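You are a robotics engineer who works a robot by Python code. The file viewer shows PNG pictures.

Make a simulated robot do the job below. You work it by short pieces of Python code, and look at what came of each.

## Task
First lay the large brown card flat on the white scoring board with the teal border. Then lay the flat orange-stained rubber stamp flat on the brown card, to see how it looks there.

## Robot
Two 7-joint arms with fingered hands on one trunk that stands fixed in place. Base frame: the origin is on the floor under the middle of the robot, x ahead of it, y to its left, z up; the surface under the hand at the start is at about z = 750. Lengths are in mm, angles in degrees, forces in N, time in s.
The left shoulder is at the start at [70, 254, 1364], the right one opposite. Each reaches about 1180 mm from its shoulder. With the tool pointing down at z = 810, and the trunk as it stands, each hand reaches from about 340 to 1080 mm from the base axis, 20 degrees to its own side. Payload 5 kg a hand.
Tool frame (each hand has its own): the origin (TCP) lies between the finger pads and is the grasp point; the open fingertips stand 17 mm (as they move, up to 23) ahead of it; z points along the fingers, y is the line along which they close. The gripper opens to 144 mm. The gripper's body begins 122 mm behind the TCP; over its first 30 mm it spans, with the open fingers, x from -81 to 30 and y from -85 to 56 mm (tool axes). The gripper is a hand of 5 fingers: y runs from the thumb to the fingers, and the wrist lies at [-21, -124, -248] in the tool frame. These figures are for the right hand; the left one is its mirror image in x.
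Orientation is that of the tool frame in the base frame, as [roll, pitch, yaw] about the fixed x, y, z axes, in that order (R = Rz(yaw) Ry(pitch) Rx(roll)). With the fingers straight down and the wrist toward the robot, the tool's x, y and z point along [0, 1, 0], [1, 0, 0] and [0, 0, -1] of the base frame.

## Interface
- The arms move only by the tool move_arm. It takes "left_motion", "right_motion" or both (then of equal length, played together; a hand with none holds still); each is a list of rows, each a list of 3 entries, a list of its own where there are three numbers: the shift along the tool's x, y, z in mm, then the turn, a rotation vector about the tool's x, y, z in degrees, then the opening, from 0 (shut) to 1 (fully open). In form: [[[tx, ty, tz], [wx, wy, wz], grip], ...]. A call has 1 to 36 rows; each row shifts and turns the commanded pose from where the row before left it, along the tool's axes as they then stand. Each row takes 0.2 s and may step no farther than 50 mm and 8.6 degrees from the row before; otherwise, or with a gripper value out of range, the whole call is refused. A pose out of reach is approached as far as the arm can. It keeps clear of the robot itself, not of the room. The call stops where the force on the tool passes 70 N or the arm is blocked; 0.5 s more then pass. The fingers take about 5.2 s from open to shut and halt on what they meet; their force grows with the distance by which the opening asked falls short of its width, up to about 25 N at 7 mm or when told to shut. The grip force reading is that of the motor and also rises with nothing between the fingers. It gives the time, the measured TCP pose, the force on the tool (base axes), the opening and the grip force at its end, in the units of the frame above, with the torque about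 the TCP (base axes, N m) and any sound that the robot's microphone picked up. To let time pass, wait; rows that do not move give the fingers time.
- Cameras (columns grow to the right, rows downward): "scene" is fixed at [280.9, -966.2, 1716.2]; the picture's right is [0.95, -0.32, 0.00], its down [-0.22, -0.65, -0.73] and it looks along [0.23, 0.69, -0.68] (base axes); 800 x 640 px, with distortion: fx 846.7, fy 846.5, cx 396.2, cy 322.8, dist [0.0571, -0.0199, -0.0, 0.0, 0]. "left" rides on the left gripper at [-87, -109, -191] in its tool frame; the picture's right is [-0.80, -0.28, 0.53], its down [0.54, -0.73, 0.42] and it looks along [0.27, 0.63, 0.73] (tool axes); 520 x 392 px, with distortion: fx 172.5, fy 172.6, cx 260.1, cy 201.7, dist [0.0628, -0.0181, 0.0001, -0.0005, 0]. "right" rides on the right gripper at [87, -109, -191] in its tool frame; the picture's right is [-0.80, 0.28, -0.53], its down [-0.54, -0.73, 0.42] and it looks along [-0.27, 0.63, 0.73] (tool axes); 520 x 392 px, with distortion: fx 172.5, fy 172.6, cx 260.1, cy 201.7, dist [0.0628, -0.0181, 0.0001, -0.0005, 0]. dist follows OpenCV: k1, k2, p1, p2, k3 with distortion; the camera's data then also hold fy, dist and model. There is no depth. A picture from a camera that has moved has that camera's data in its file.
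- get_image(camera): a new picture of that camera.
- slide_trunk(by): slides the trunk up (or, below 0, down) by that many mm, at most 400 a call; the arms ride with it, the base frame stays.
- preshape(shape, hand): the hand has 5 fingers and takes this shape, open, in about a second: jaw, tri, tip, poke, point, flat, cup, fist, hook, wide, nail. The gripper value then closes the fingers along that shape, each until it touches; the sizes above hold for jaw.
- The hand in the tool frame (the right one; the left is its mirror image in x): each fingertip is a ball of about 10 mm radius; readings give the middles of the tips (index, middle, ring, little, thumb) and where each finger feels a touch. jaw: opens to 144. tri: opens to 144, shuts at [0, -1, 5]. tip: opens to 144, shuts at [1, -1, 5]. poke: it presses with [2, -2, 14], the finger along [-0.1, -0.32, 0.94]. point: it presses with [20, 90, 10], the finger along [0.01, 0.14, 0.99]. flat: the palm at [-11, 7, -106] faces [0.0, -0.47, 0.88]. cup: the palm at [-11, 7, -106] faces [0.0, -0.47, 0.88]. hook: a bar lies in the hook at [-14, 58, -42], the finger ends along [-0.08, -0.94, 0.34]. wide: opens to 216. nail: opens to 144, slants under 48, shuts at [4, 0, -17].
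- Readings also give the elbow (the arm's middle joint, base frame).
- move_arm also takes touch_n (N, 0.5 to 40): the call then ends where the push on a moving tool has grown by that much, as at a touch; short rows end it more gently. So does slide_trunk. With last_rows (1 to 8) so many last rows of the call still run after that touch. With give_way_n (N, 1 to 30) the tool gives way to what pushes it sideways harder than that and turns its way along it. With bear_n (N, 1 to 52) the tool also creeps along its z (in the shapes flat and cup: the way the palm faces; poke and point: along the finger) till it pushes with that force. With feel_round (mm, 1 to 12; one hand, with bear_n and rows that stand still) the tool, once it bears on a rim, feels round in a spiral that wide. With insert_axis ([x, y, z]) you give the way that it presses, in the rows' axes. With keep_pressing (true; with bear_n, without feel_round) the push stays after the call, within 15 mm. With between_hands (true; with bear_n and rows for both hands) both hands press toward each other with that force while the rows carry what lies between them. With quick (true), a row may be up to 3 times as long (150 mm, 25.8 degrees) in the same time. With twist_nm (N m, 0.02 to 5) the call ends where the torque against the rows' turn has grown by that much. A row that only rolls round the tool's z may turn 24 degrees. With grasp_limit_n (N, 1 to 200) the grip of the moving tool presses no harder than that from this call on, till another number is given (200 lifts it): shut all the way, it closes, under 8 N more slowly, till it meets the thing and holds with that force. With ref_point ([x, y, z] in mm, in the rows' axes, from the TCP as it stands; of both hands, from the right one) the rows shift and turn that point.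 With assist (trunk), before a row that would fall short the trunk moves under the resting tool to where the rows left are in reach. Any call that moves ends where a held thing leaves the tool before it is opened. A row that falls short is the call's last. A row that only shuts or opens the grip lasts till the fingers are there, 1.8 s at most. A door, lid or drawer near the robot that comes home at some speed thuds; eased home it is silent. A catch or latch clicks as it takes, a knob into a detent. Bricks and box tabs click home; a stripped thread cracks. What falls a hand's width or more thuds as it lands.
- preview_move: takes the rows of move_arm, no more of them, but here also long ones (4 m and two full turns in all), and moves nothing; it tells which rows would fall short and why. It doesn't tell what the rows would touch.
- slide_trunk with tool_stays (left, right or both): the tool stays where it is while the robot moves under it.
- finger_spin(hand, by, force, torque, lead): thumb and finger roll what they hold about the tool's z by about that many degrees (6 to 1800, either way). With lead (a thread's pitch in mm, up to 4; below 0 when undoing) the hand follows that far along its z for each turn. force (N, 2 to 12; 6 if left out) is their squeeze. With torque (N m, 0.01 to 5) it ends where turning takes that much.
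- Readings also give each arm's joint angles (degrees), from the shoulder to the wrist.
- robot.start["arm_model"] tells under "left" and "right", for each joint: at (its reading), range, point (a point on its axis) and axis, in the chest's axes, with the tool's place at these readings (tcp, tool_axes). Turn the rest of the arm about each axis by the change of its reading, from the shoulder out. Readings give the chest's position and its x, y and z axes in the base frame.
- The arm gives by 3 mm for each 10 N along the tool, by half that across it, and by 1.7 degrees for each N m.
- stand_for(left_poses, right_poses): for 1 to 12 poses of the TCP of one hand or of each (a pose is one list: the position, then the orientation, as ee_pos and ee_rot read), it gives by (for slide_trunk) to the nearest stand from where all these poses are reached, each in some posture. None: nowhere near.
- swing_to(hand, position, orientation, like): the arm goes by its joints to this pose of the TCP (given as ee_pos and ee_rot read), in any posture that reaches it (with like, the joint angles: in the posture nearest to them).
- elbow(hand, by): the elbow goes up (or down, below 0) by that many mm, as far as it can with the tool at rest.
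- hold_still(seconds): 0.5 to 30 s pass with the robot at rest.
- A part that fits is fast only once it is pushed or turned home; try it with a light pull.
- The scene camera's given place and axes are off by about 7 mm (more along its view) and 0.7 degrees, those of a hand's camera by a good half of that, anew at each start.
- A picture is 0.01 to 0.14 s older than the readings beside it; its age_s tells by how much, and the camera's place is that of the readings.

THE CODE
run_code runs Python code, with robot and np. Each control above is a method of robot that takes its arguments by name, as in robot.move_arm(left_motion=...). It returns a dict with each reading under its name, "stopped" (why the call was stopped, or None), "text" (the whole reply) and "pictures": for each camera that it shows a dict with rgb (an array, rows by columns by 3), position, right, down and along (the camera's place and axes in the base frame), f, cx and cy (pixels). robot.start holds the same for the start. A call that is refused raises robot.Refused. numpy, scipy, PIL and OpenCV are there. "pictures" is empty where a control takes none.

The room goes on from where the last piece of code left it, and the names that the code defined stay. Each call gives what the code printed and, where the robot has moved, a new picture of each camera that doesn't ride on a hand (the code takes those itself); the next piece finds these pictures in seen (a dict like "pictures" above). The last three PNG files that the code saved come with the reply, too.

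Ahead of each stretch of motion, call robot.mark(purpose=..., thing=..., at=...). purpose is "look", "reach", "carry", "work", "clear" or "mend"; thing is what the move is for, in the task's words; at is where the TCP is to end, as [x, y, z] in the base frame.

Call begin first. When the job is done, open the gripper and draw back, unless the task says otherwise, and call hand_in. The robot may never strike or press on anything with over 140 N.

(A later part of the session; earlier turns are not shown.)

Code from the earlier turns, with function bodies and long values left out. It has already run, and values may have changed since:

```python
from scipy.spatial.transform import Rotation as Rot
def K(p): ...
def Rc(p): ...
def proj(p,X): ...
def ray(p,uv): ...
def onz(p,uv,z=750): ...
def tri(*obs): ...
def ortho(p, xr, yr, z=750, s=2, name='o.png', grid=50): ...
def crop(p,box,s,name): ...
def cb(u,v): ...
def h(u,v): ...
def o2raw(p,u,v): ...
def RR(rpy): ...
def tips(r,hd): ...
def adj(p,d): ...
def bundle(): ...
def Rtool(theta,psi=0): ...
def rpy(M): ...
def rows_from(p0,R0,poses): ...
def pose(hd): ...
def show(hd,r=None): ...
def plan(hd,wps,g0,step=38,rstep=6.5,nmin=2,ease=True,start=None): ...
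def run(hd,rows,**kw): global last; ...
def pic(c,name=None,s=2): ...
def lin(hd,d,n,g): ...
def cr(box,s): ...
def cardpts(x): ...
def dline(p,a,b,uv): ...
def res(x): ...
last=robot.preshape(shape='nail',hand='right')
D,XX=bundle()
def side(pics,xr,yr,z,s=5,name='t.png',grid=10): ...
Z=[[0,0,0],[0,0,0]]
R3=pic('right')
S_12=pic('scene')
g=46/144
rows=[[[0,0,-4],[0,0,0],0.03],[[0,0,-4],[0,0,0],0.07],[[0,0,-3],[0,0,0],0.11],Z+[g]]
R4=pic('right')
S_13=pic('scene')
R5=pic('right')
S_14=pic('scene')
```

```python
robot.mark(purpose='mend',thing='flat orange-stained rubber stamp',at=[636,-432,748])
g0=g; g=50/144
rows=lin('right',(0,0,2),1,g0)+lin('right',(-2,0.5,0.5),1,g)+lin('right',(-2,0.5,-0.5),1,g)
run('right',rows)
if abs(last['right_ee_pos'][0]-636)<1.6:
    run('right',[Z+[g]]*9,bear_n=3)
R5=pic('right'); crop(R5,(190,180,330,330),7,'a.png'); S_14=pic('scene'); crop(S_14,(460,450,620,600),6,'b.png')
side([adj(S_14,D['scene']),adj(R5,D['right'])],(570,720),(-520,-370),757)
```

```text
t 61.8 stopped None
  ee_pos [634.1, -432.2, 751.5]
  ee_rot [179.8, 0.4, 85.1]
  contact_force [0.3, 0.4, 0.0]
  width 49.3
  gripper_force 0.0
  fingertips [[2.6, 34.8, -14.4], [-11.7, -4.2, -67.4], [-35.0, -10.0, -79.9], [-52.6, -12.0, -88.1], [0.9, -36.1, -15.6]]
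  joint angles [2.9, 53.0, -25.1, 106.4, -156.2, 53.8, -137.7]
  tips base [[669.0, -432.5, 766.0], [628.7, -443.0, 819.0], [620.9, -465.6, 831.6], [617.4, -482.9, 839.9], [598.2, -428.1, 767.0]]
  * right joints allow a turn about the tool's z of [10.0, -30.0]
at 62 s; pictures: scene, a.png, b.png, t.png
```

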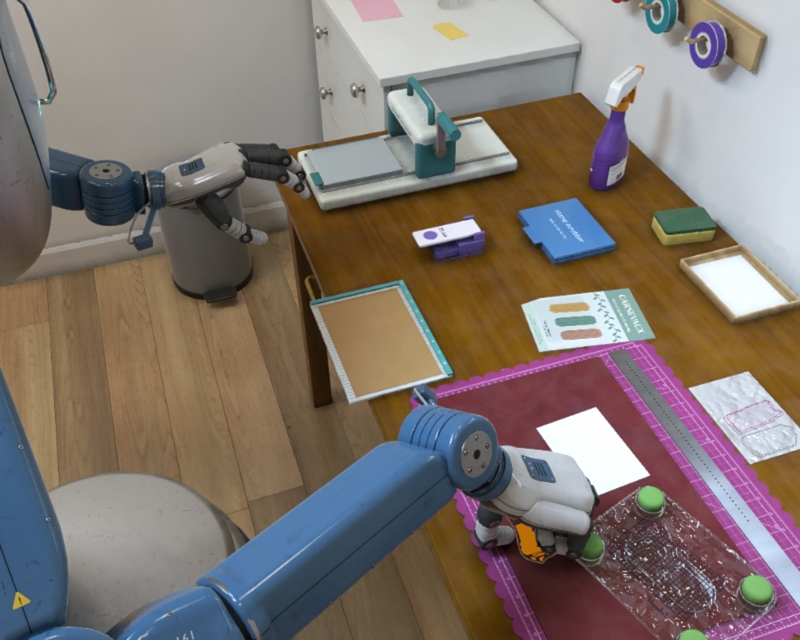

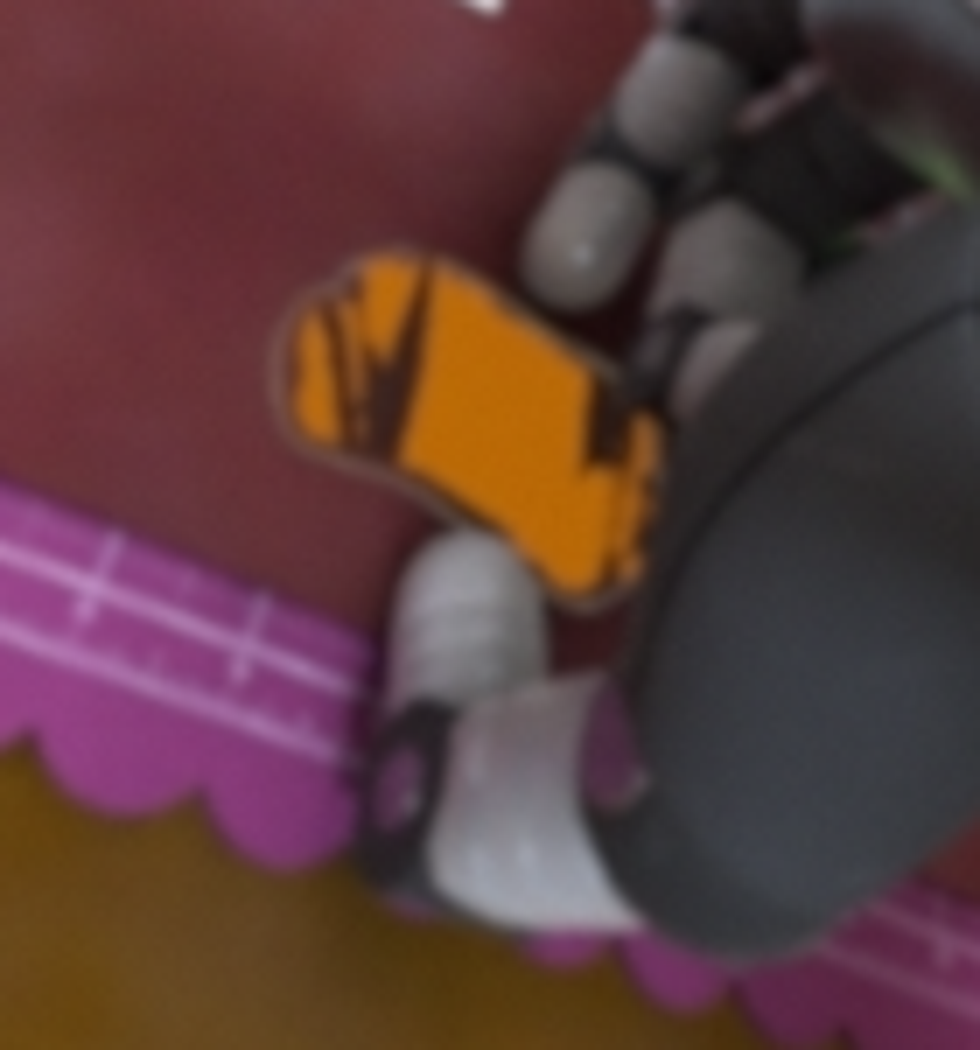

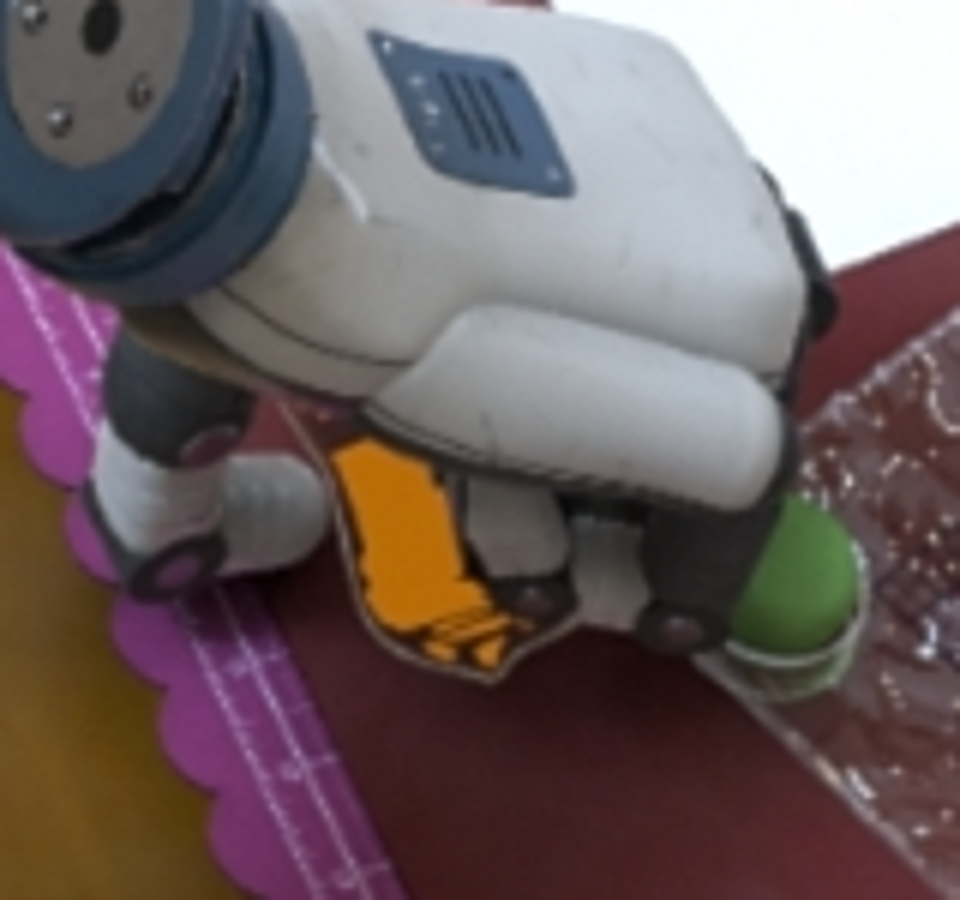

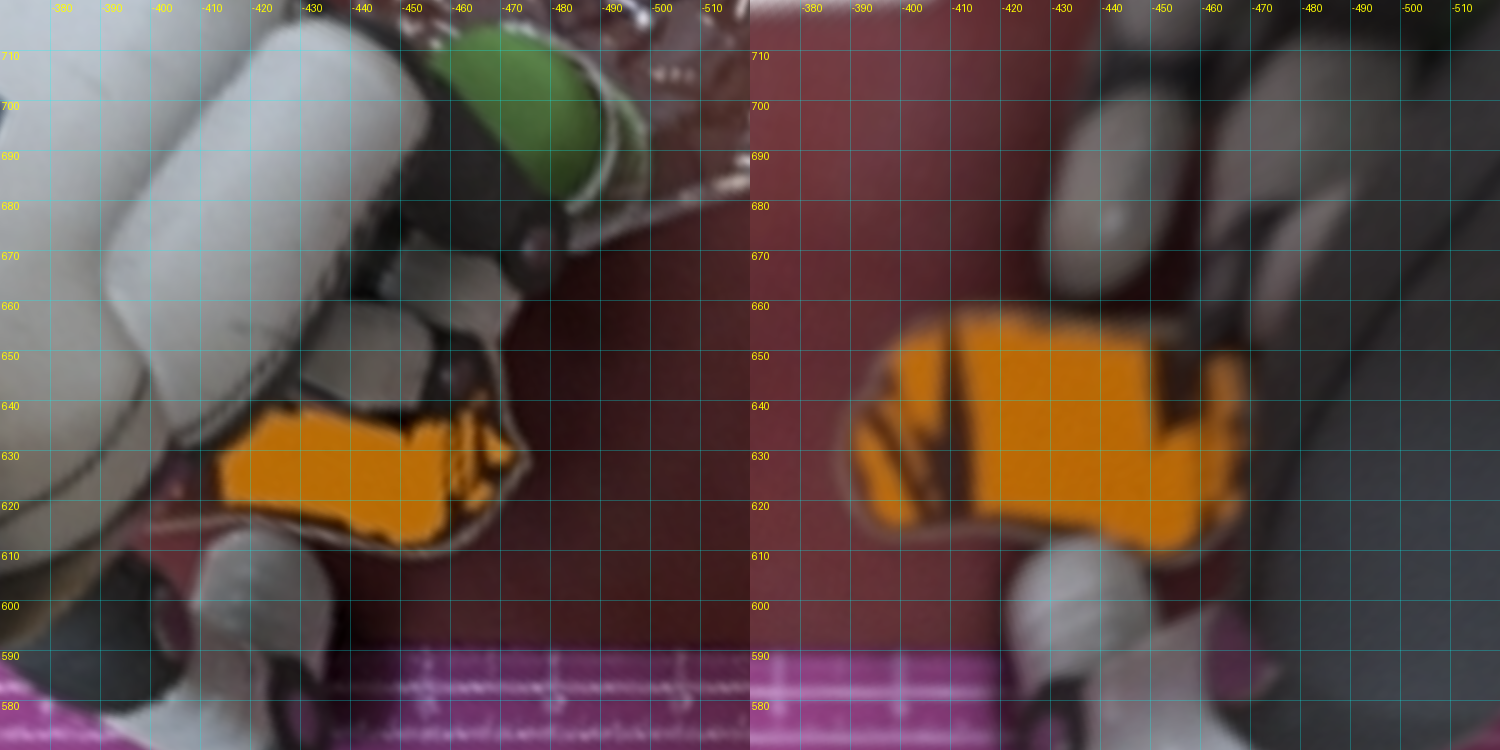

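```python
run('right',[Z+[g]]*8,bear_n=3.5)
def touches(hd):
    p,M=pose(hd); return [None if t is None else np.round(p+M@np.array(t),1).tolist() for t in last.get(hd+'_touch',[])]
print(touches('right'))
R5=pic('right'); crop(R5,(190,180,330,330),7,'a.png')
```

```text
t 63.8 stopped None
  ee_pos [634.1, -432.9, 751.9]
  ee_rot [179.5, 0.4, 85.2]
  contact_force [-0.7, 1.1, 3.2]
  width 49.8
  gripper_force 0.1
  fingertips [[1.9, 35.1, -14.2], [-11.7, -4.2, -67.4], [-35.0, -10.0, -79.9], [-52.6, -12.0, -88.1], [0.9, -36.1, -15.6]]
  joint angles [2.9, 52.9, -25.1, 106.3, -156.4, 53.5, -137.6]
  tips base [[669.1, -433.8, 766.4], [628.4, -443.7, 819.3], [620.6, -466.3, 832.0], [617.0, -483.6, 840.3], [598.1, -428.9, 767.2]]
  * left_mean force [-0.01, -0.1, -0.13]
  * right_mean force [-0.07, 0.06, 3.07]
  * right_touch [[7.0, 30.9, -3.7], None, None, None, None]
  * right joints allow a turn about the tool's z of [10.0, -30.0]
[[665.4, -428.5, 755.8], None, None, None, None]
at 64 s; pictures: scene, a.png
```

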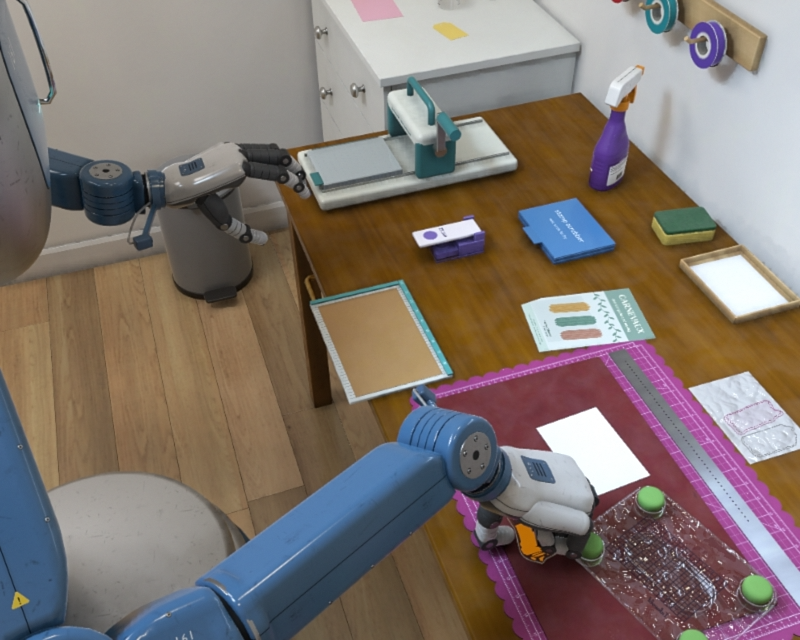

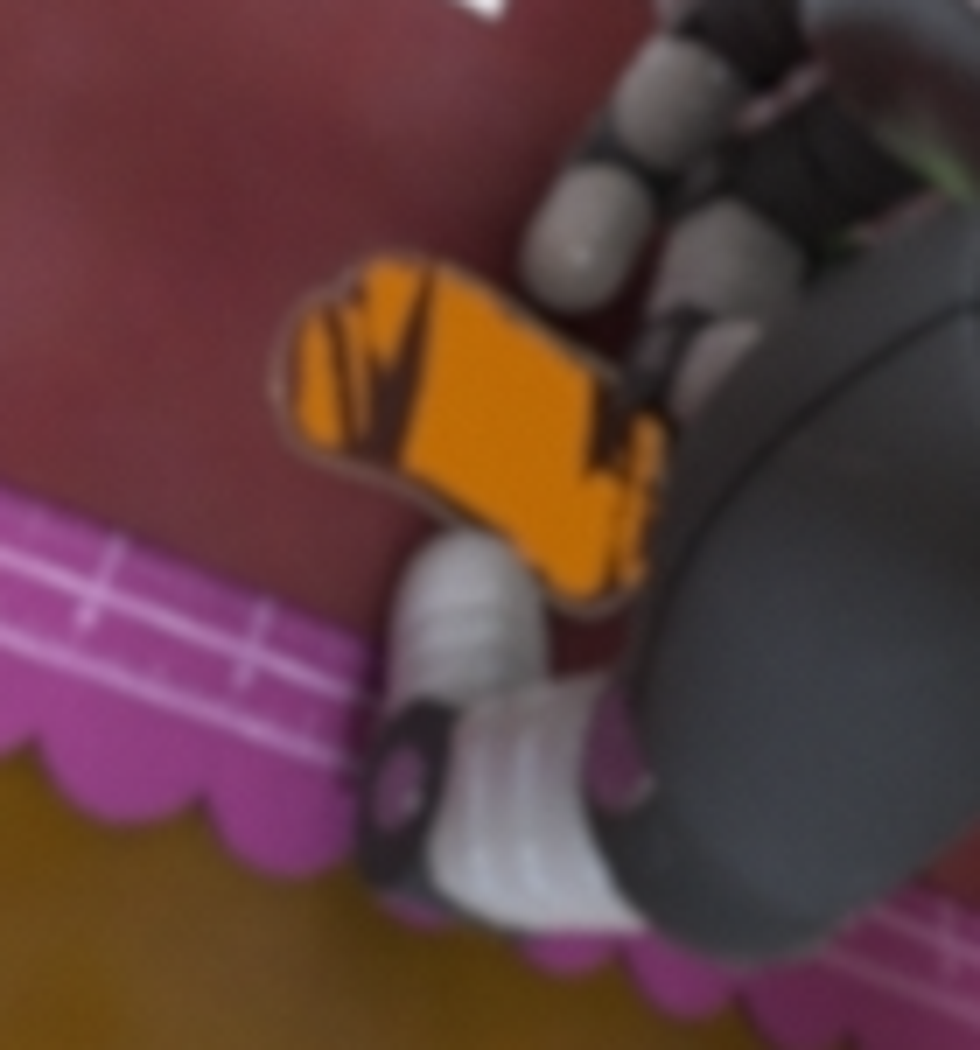

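```python
run('right',[[[0,0,0],[-0.5,0,0],g]]*3+[Z+[g]]*4,bear_n=4)
t=touches('right'); print(t)
if t and t[0] and t[4]:
    run('right',[Z+[0]]*4,grasp_limit_n=5,bear_n=4); print(touches('right'))
R6=pic('right'); crop(R6,(190,180,330,330),7,'a.png'); S_15=pic('scene'); crop(S_15,(460,450,620,600),6,'b.png')
```

```text
t 65.4 stopped None
  ee_pos [634.4, -433.0, 751.8]
  ee_rot [178.4, 0.4, 85.3]
  contact_force [-0.4, 0.0, 3.5]
  width 50.0
  gripper_force 0.0
  fingertips [[0.9, 34.9, -13.3], [-11.7, -4.2, -67.4], [-35.0, -10.0, -79.9], [-52.6, -12.0, -88.1], [0.9, -36.1, -15.6]]
  joint angles [2.2, 52.9, -24.9, 106.5, -157.6, 52.6, -137.1]
  tips base [[668.9, -434.8, 766.1], [627.4, -443.7, 819.1], [619.4, -466.3, 831.6], [615.7, -483.6, 839.9], [598.1, -429.0, 766.4]]
  * left_mean force [0.15, 0.35, 0.23]
  * right_mean force [-0.95, 0.26, 3.8]
  * right_touch [[5.8, 31.7, -2.6], None, None, None, [-4.5, -28.2, -3.7]]
  * right joints allow a turn about the tool's z of [0.0, -30.0]
[[666.4, -429.8, 755.2], None, None, None, [605.8, -435.1, 754.7]]
t 67.2 stopped None
  ee_pos [635.2, -432.2, 749.4]
  ee_rot [178.4, 0.4, 85.2]
  contact_force [-0.8, -1.1, 5.1]
  width 41.0
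  gripper_force 5.4
  fingertips [[3.2, 30.8, -16.1], [-12.7, -4.8, -80.0], [-34.7, -8.6, -90.4], [-51.8, -8.8, -98.0], [3.2, -32.2, -18.0]]
  joint angles [2.2, 52.8, -24.9, 106.2, -157.8, 52.4, -137.0]
  tips base [[665.7, -431.4, 766.3], [627.2, -443.7, 829.3], [621.3, -465.2, 839.8], [619.4, -482.2, 847.5], [602.9, -426.2, 766.5]]
  * left_mean force [-0.21, -0.06, -0.09]
  * right_mean force [-0.94, -0.56, 4.2]
  * right_touch [[0.2, 24.9, -7.1], None, None, None, [-2.3, -24.4, -6.8]]
  * right joints allow a turn about the tool's z of [0.0, -30.0]
[[659.8, -434.0, 757.2], None, None, None, [610.5, -432.4, 755.5]]
at 67 s; pictures: scene, a.png, b.png
```

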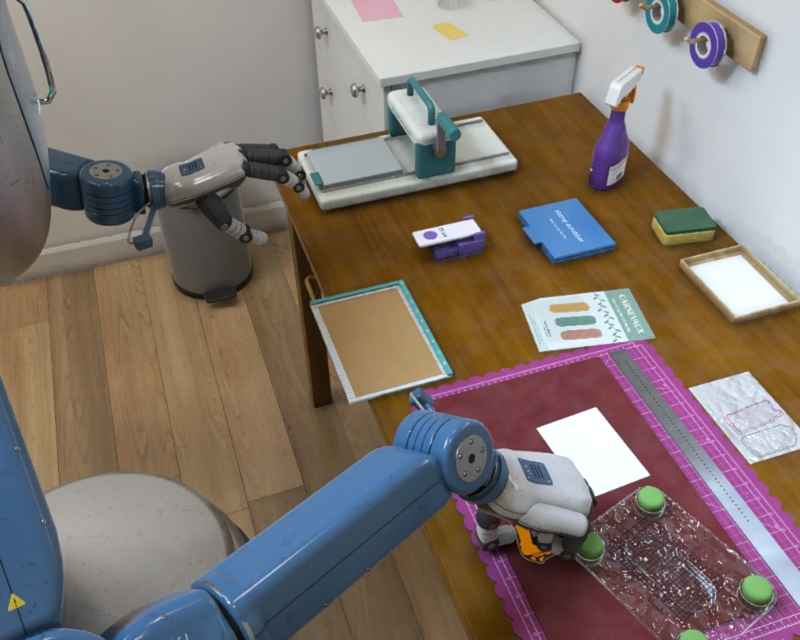

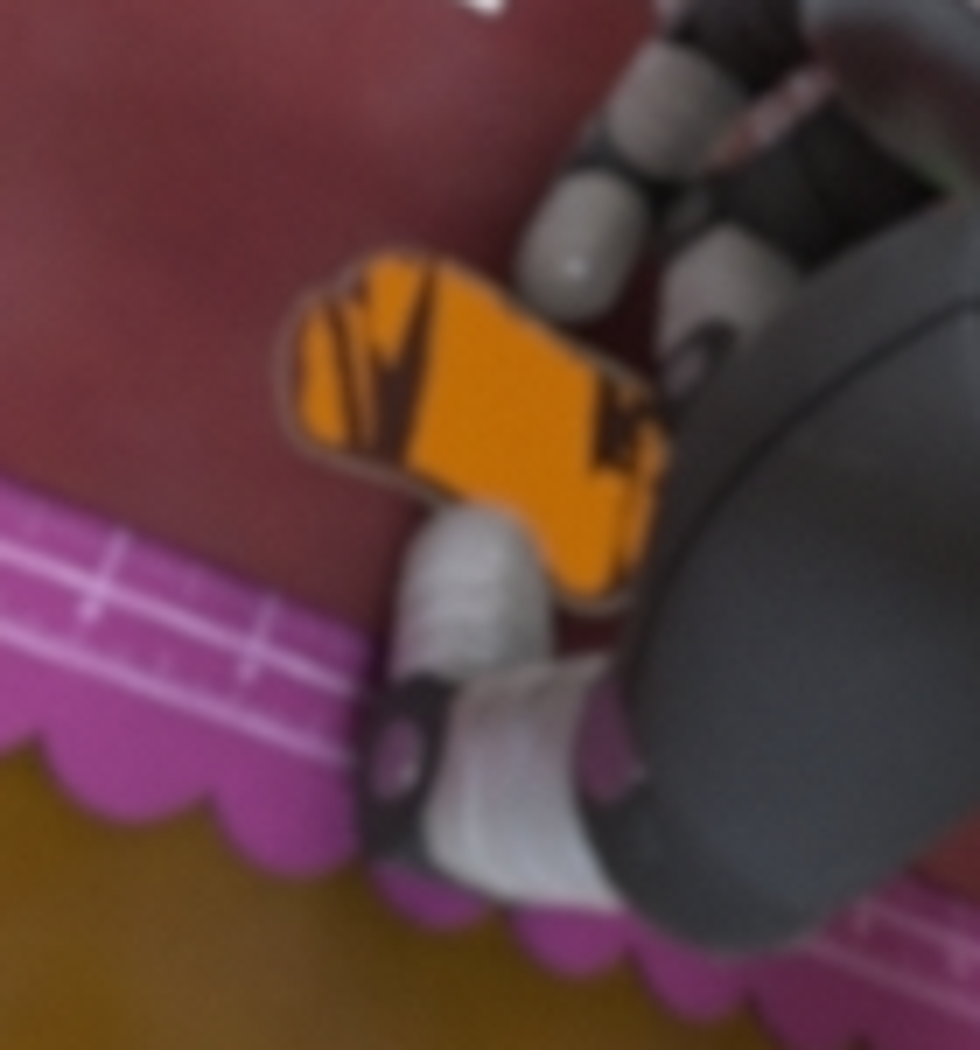

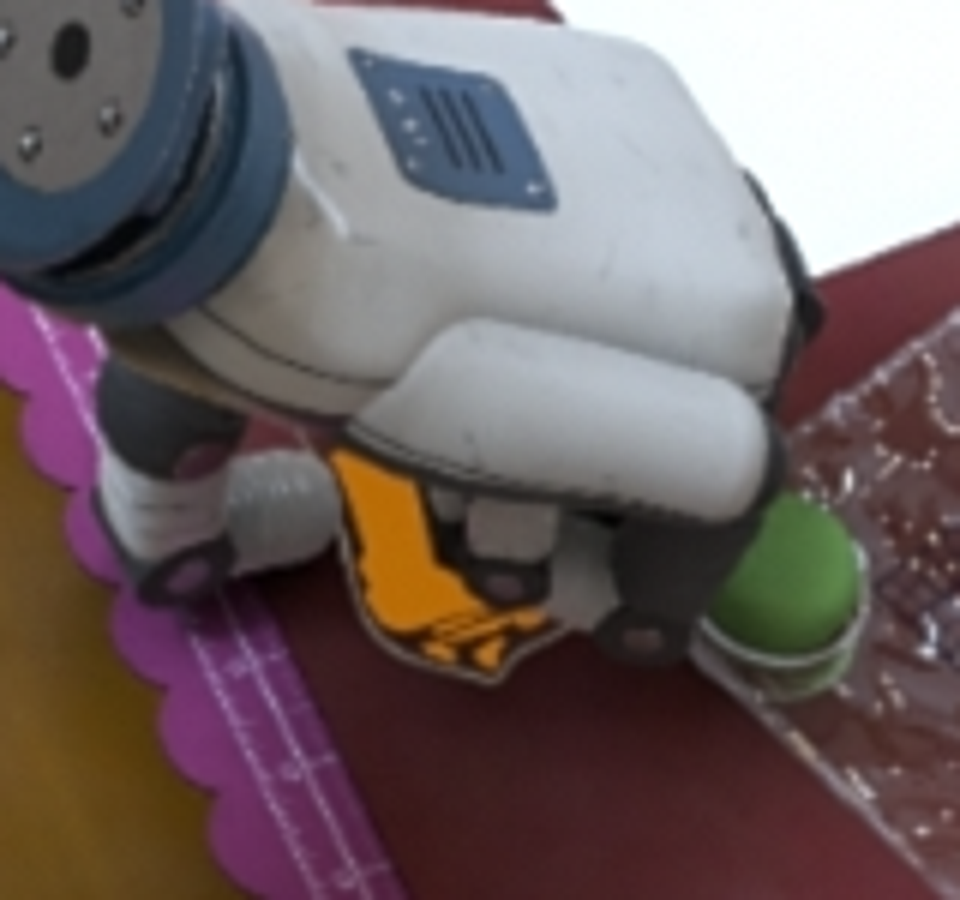

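```python
robot.mark(purpose='carry',thing='flat orange-stained rubber stamp',at=[557,-26,753])
pg,Mg=pose('right')
rows=lin('right',(0,0,4),1,0)+lin('right',(0,0,24),3,0)
run('right',rows); print(touches('right'))
R7=pic('right'); crop(R7,(190,180,330,330),7,'a.png'); S_16=pic('scene'); crop(S_16,(460,450,620,600),6,'b.png')
p,M=pose('right')
for psi in (0,10,20):
    Mp=Rot.from_euler('z',psi+4.8,degrees=True).as_matrix()@Mg
    print(psi,robot.preview_move(right_motion=rows_from(p,M,[((600,-230,800),Mp,0),((557,-26,790),Mp,0),((557,-26,750),Mp,0)]))['text'])
```

```text
t 68.5 stopped None
  ee_pos [633.4, -432.2, 775.5]
  ee_rot [178.6, 0.4, 85.2]
  contact_force [-0.6, -0.5, -0.1]
  width 40.3
  gripper_force 5.0
  fingertips [[3.2, 30.8, -16.1], [-11.5, -4.1, -81.4], [-36.2, -8.2, -89.7], [-52.0, -8.1, -98.5], [1.7, -30.5, -19.1]]
  joint angles [2.6, 54.8, -24.4, 109.1, -156.0, 54.6, -136.3]
  tips base [[664.0, -431.4, 792.3], [626.4, -442.6, 856.9], [620.1, -466.8, 865.2], [618.6, -482.5, 874.1], [602.7, -427.8, 793.8]]
  * right_touch [[-3.9, 24.5, -7.0], None, None, None, [-3.9, -22.9, -6.8]]
  * right joints allow a turn about the tool's z of [10.0, -30.0]
[[657.3, -438.1, 783.1], None, None, None, [610.1, -434.1, 781.8]]
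0 right hand would fall short: row 1, 2 (row 1: joint 5 at its end (1 is at the shoulder); short by 68.0 mm and 2.0 degrees; another posture of the arm reaches the last pose; with assist the robot looks for a place from which the rows are in reach)
right fingertips at the last pose, as now bent (base frame): [[589.0, -22.0, 766.0], [552.0, -37.0, 830.0], [548.0, -61.0, 839.0], [548.0, -77.0, 847.0], [527.0, -23.0, 766.0]]
10 right hand would fall short: row 2, 3 (row 2: joint 5 at its end (1 is at the shoulder); short by 189.0 mm and 0.0 degrees; another posture of the arm reaches the last pose; with assist the robot looks for a place from which the rows are in reach)
right fingertips at the last pose, as now bent (base frame): [[588.0, -17.0, 766.0], [554.0, -38.0, 830.0], [554.0, -62.0, 839.0], [557.0, -78.0, 847.0], [528.0, -29.0, 766.0]]
20 right hand would fall short: row 2, 3 (row 2: joint 5 at its end (1 is at the shoulder); short by 107.0 mm and 0.0 degrees; another posture of the arm reaches the last pose; with assist the robot looks for a place from which the rows are in reach)
right fingertips at the last pose, as now bent (base frame): [[587.0, -12.0, 766.0], [557.0, -38.0, 830.0], [561.0, -62.0, 839.0], [566.0, -77.0, 847.0], [529.0, -34.0, 766.0]]
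at 68 s; pictures: scene, a.png, b.png
```

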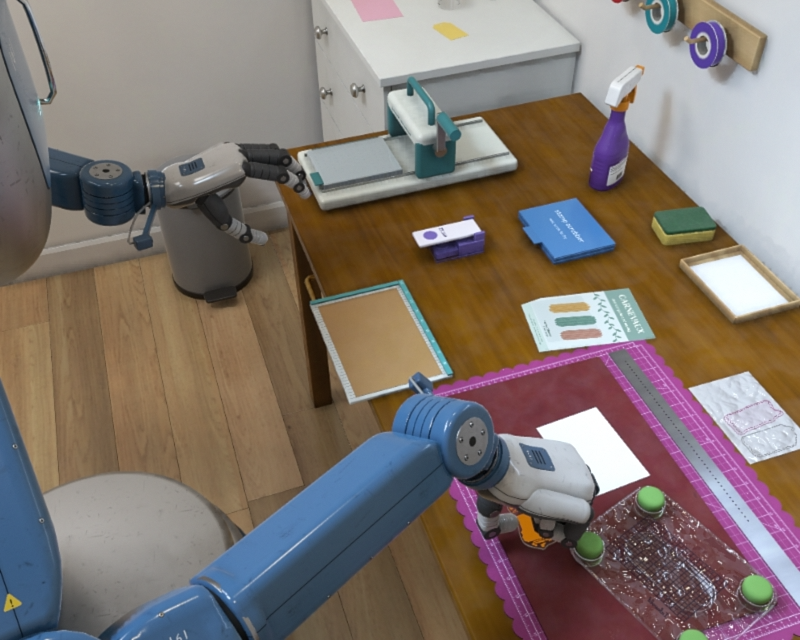

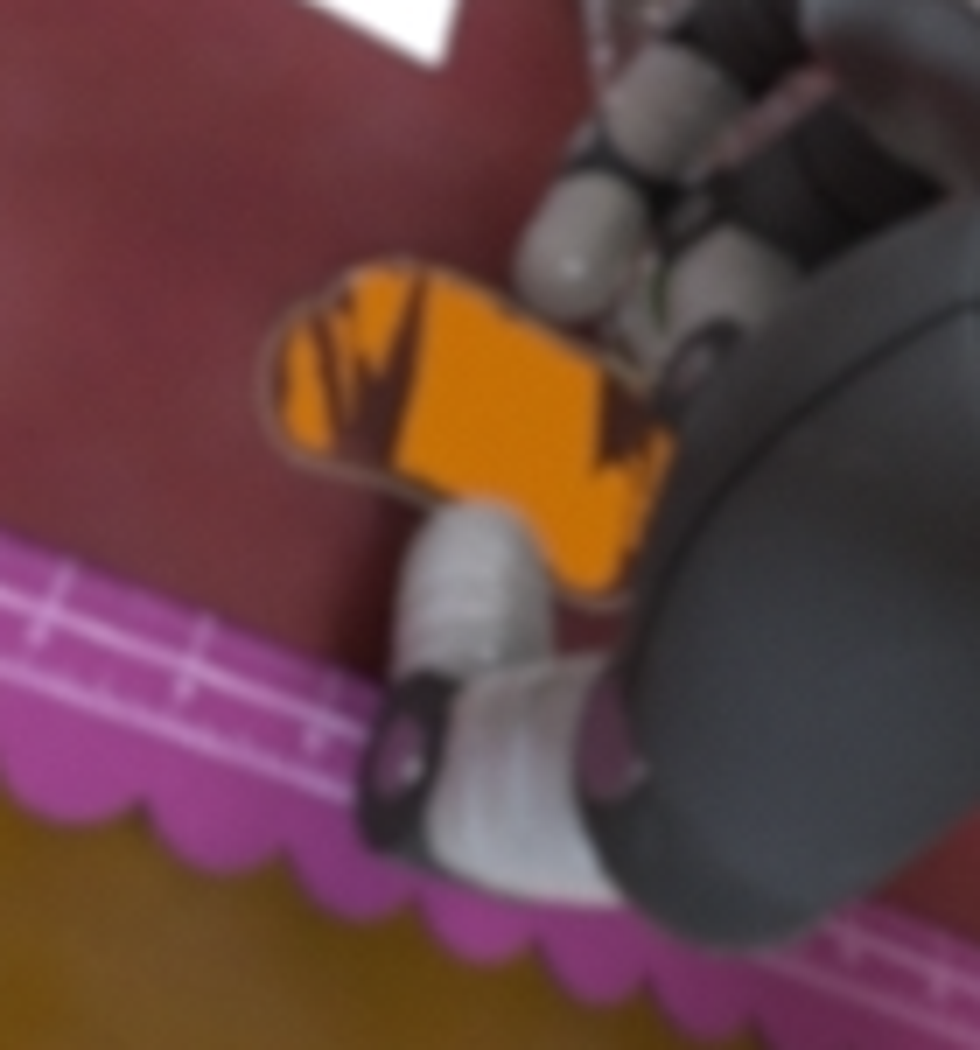

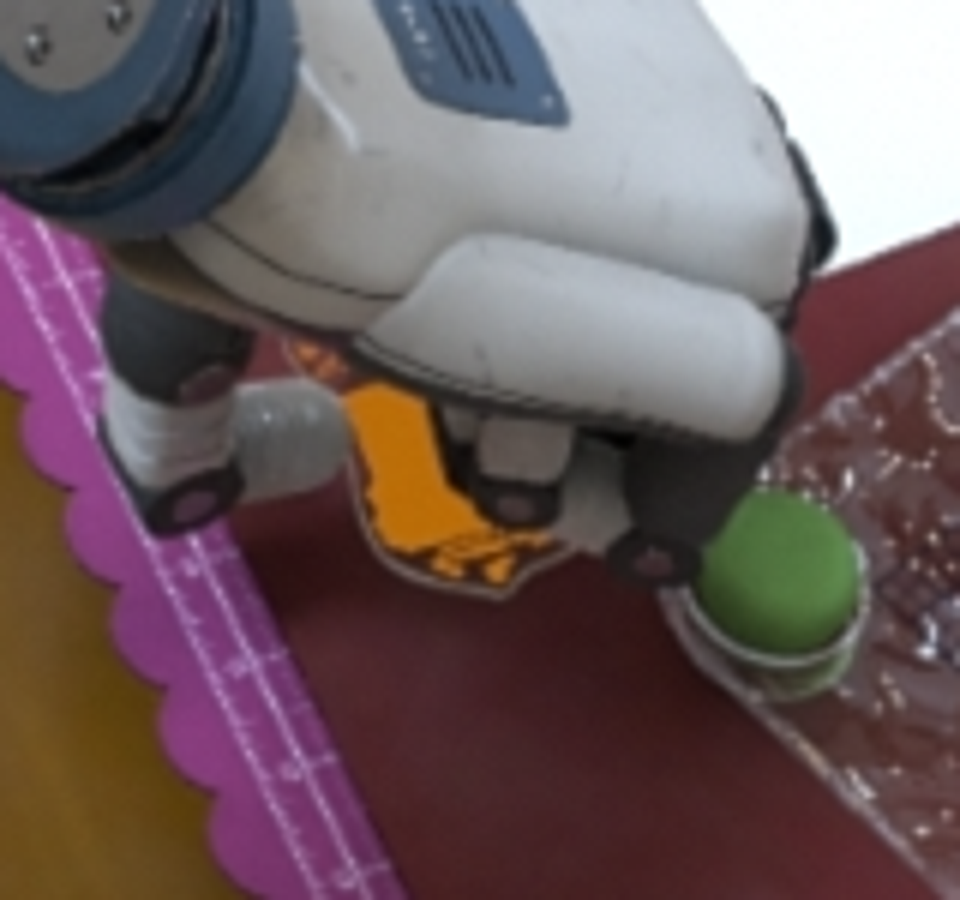

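```python
p,M=pose('right')
def Mz(psi): return Rot.from_euler('z',psi+4.8,degrees=True).as_matrix()@Mg
for psi in (25,30,35,40,45):
    rows,ps=plan('right',[((622,-380,785),Mz(psi*.15-3),0),((561,-50,785),Mz(psi-2),0),((557,-26,768),Mz(psi),0)],0,step=20)
    print(psi,len(rows),robot.preview_move(right_motion=rows+rows_from(ps[-1][0],ps[-1][1],[((557,-26,748),Mz(psi),0),((557,-26,860),Mz(psi),0)]))['text'][:160])
# tilt of the held stamp
ch=cr((190,180),7); cs=cr((460,450),6)
R7a=adj(R7,D['right']); R6a=adj(R6,D['right'])
for n,a,b in [('left end',(277,385),(260,395))]:
    X=onz(R6a,ch(*a),758); T=Mg.T@(X-pg); print(n,T)
    for ang in (-10,-5,0,5,10):
        piv=np.array([-3,0,-7.]); T2=Rot.from_euler('y',ang,degrees=True).apply(T-piv)+piv
        print(ang,(proj(R7a,(p+M@T2)[None])[0]+.5-[190,180])*7,b,'dz',round(-(T2-T)[2],1))
```

```text
25 23 right hand would fall short: row 12, 13, 14, 15, 16, 17, 18, 19, 20, 21, 22, 23, 24, 25 (row 12: joint 5 at its end (1 is at the shoulder); short by 11.0 mm and
30 23 right hand would fall short: row 16, 17, 18, 19, 20, 21, 22, 23, 24, 25 (row 16: joint 5 at its end (1 is at the shoulder); short by 15.0 mm and 1.0 degrees; an
35 23 every row is in reach
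right fingertips at the last pose, as now bent (base frame): [[582.0, -5.0, 876.0], [560.0, -38.0, 940.0], [570.0, -60.0, 949.0], [579.0, 
40 23 every row is in reach
right fingertips at the last pose, as now bent (base frame): [[580.0, -4.0, 876.0], [561.0, -38.0, 940.0], [573.0, -60.0, 949.0], [583.0, 
45 23 every row is in reach
right fingertips at the last pose, as now bent (base frame): [[578.0, -2.0, 876.0], [562.0, -38.0, 940.0], [576.0, -58.0, 949.0], [587.0, 
left end [ 42.  -18.2  -9.4]
-10 [264.2 395.7] (260, 395) dz -7.9
-5 [272.1 388.1] (260, 395) dz -3.9
0 [282.1 381.2] (260, 395) dz -0.0
5 [294.1 375.3] (260, 395) dz 3.9
10 [308.2 370.4] (260, 395) dz 7.8
at 68 s; pictures: scene
```

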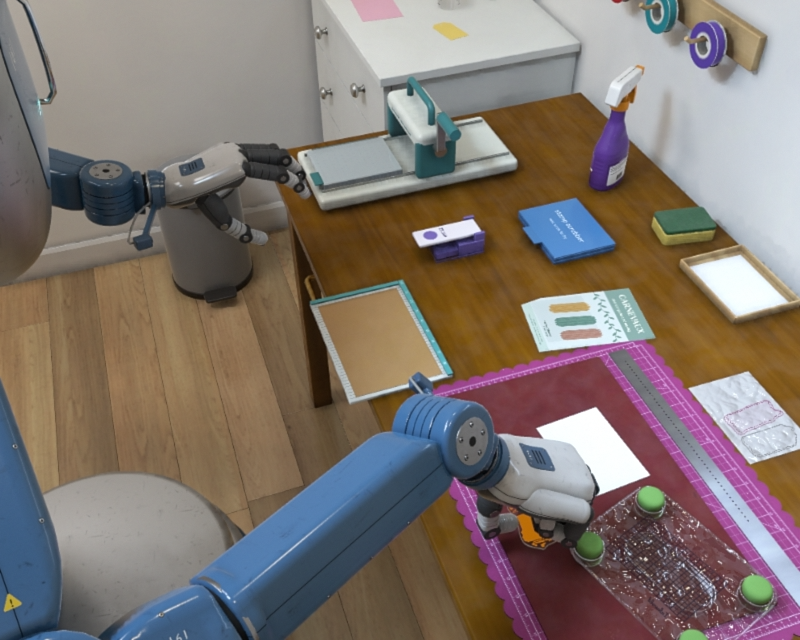

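```python
psi=42
robot.mark(purpose='carry',thing='flat orange-stained rubber stamp',at=[558,-26,751])
rows,ps=plan('right',[((622,-380,788),Mz(psi*.15-3),0),((562,-55,786),Mz(psi-2),0),((558,-26,767),Mz(psi),0)],0,step=18)
assert robot.preview_move(right_motion=rows)['text'].startswith('every row')
run('right',rows); print(touches('right'))
R8=pic('right'); crop(R8,(160,150,360,350),5,'a.png'); S_17=pic('scene'); crop(S_17,(290,250,470,420),6,'b.png')
L9=pic('left'); crop(L9,(340,70,520,250),5,'c.png')
```

```text
t 74.5 stopped None
  ee_pos [559.6, -24.8, 766.0]
  ee_rot [178.2, 0.3, 132.0]
  contact_force [-0.4, 0.3, -0.6]
  width 40.5
  gripper_force 5.2
  fingertips [[2.2, 31.1, -15.8], [-11.5, -4.1, -81.4], [-35.5, -6.7, -90.6], [-52.0, -8.1, -98.5], [2.6, -31.2, -16.5]]
  joint angles [25.9, 36.2, -62.0, 114.1, -156.5, 57.5, -154.5]
  tips base [[580.8, -2.6, 782.8], [562.1, -37.5, 847.3], [575.9, -57.2, 856.5], [585.7, -70.5, 864.5], [534.2, -44.0, 781.5]]
  * right_touch [[-4.1, 26.0, -7.4], None, None, None, [-2.0, -24.1, -6.8]]
  * right joints allow a turn about the tool's z of [0.0, -20.0]
[[581.5, -10.6, 774.2], None, None, None, [542.9, -42.5, 772.1]]
at 75 s; pictures: scene, a.png, b.png, c.png
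```

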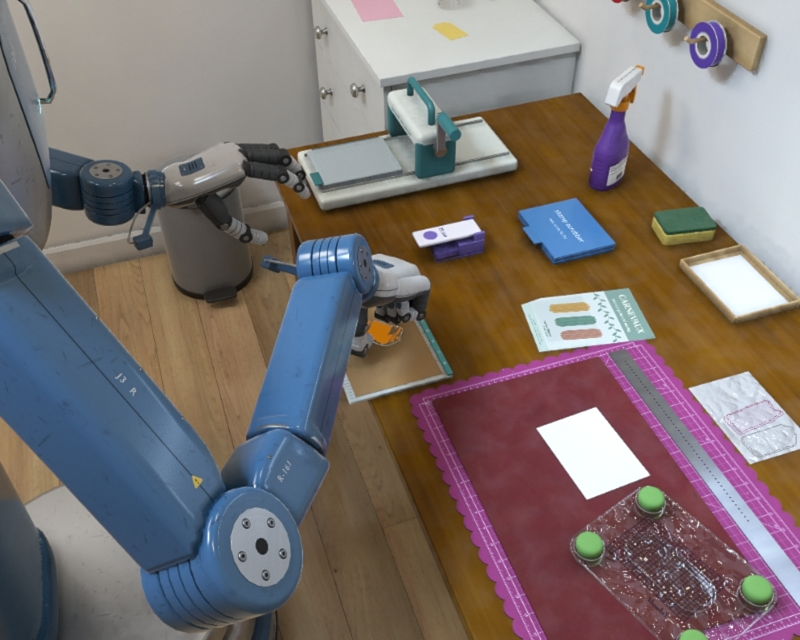

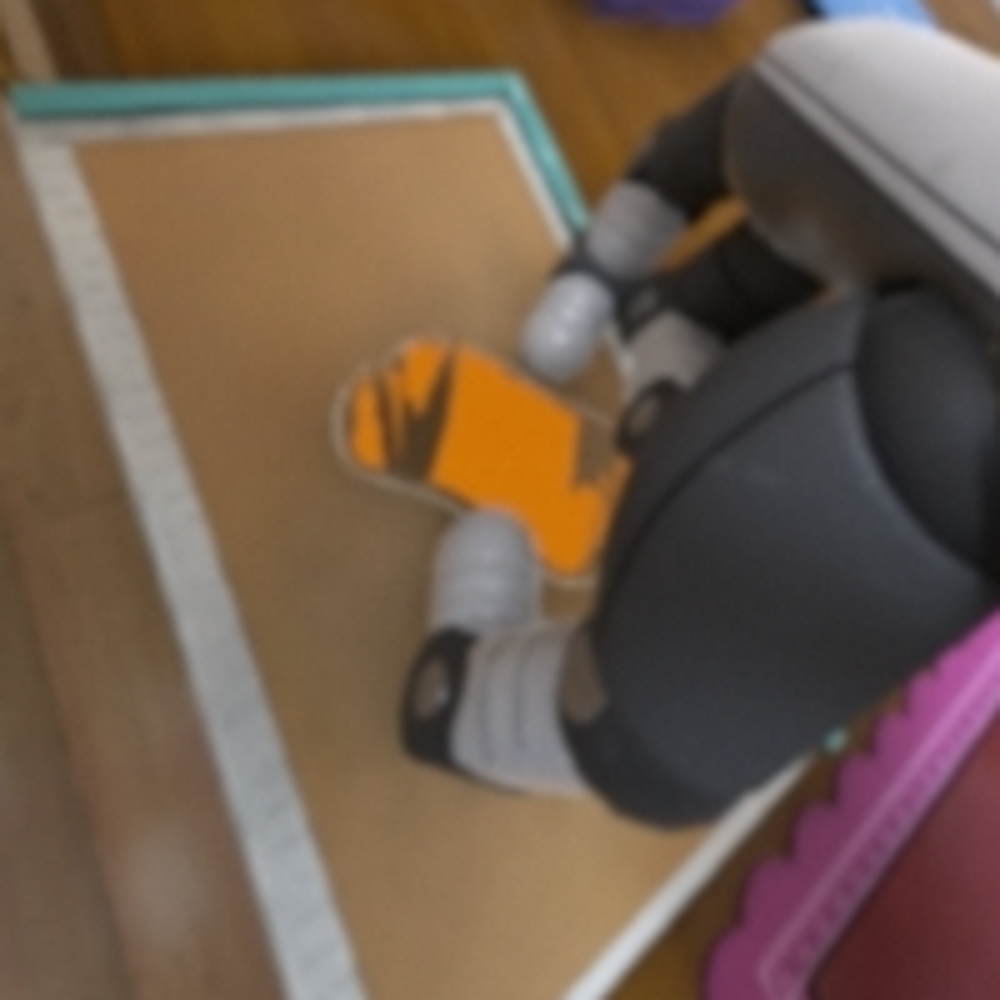

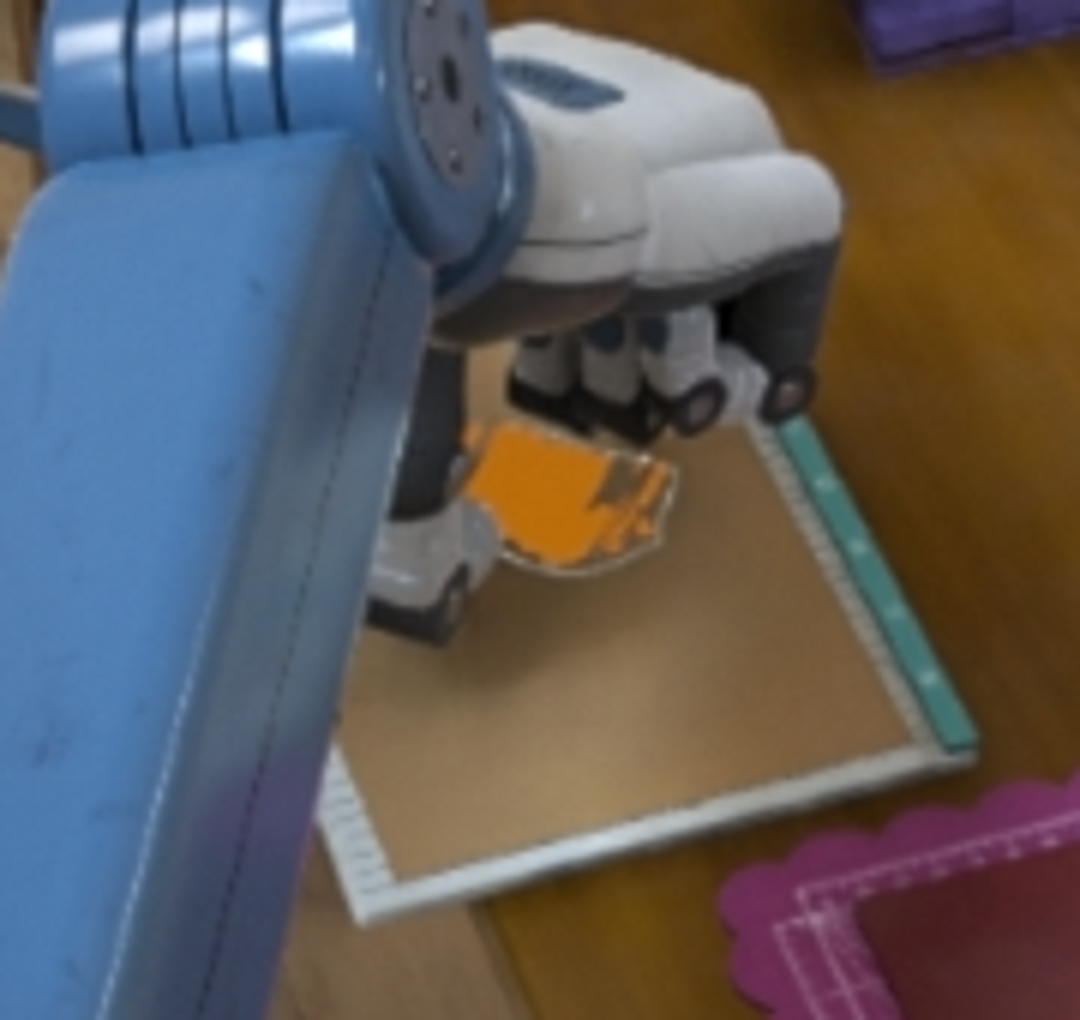

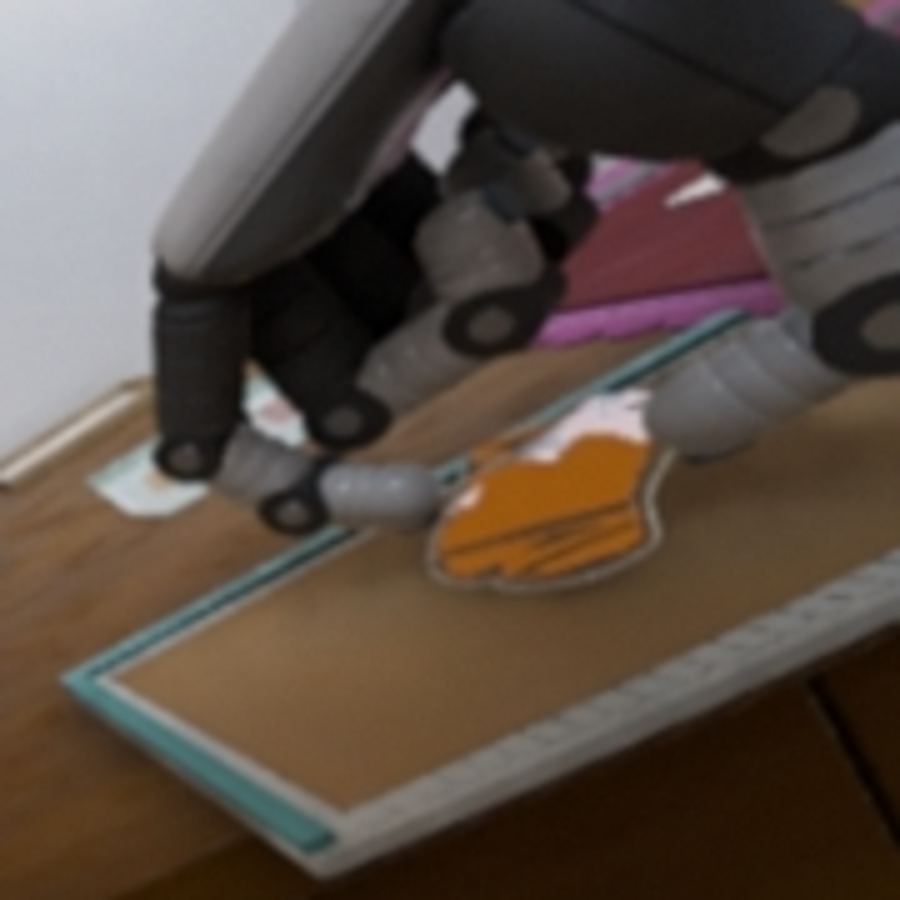

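```python
run('right',lin('right',(-1,0,-9),3,0)+lin('right',(0,0,-5.5),5,0),touch_n=2); print(touches('right'))
R8=pic('right'); crop(R8,(160,150,360,350),5,'a.png')
L9=pic('left'); crop(L9,(340,70,520,250),5,'c.png')
```

```text
t 76.3 stopped None
  ee_pos [559.5, -24.8, 753.5]
  ee_rot [178.2, 0.3, 132.0]
  contact_force [0.1, 0.8, 1.6]
  width 40.6
  gripper_force 5.7
  fingertips [[2.2, 31.1, -15.8], [-11.5, -4.1, -81.4], [-35.5, -6.7, -90.6], [-52.0, -8.1, -98.5], [2.7, -32.1, -18.4]]
  joint angles [25.4, 36.0, -62.4, 112.8, -157.2, 56.0, -154.6]
  tips base [[580.7, -2.6, 770.3], [562.0, -37.5, 834.8], [575.8, -57.2, 844.0], [585.6, -70.5, 852.0], [533.4, -44.6, 770.9]]
  * right_touch [[-4.0, 25.5, -7.0], None, None, None, [-2.1, -23.9, -7.5]]
  * right joints allow a turn about the tool's z of [0.0, -20.0]
[[580.9, -10.8, 761.3], None, None, None, [543.0, -42.5, 760.3]]
at 76 s; pictures: scene, a.png, c.png
```

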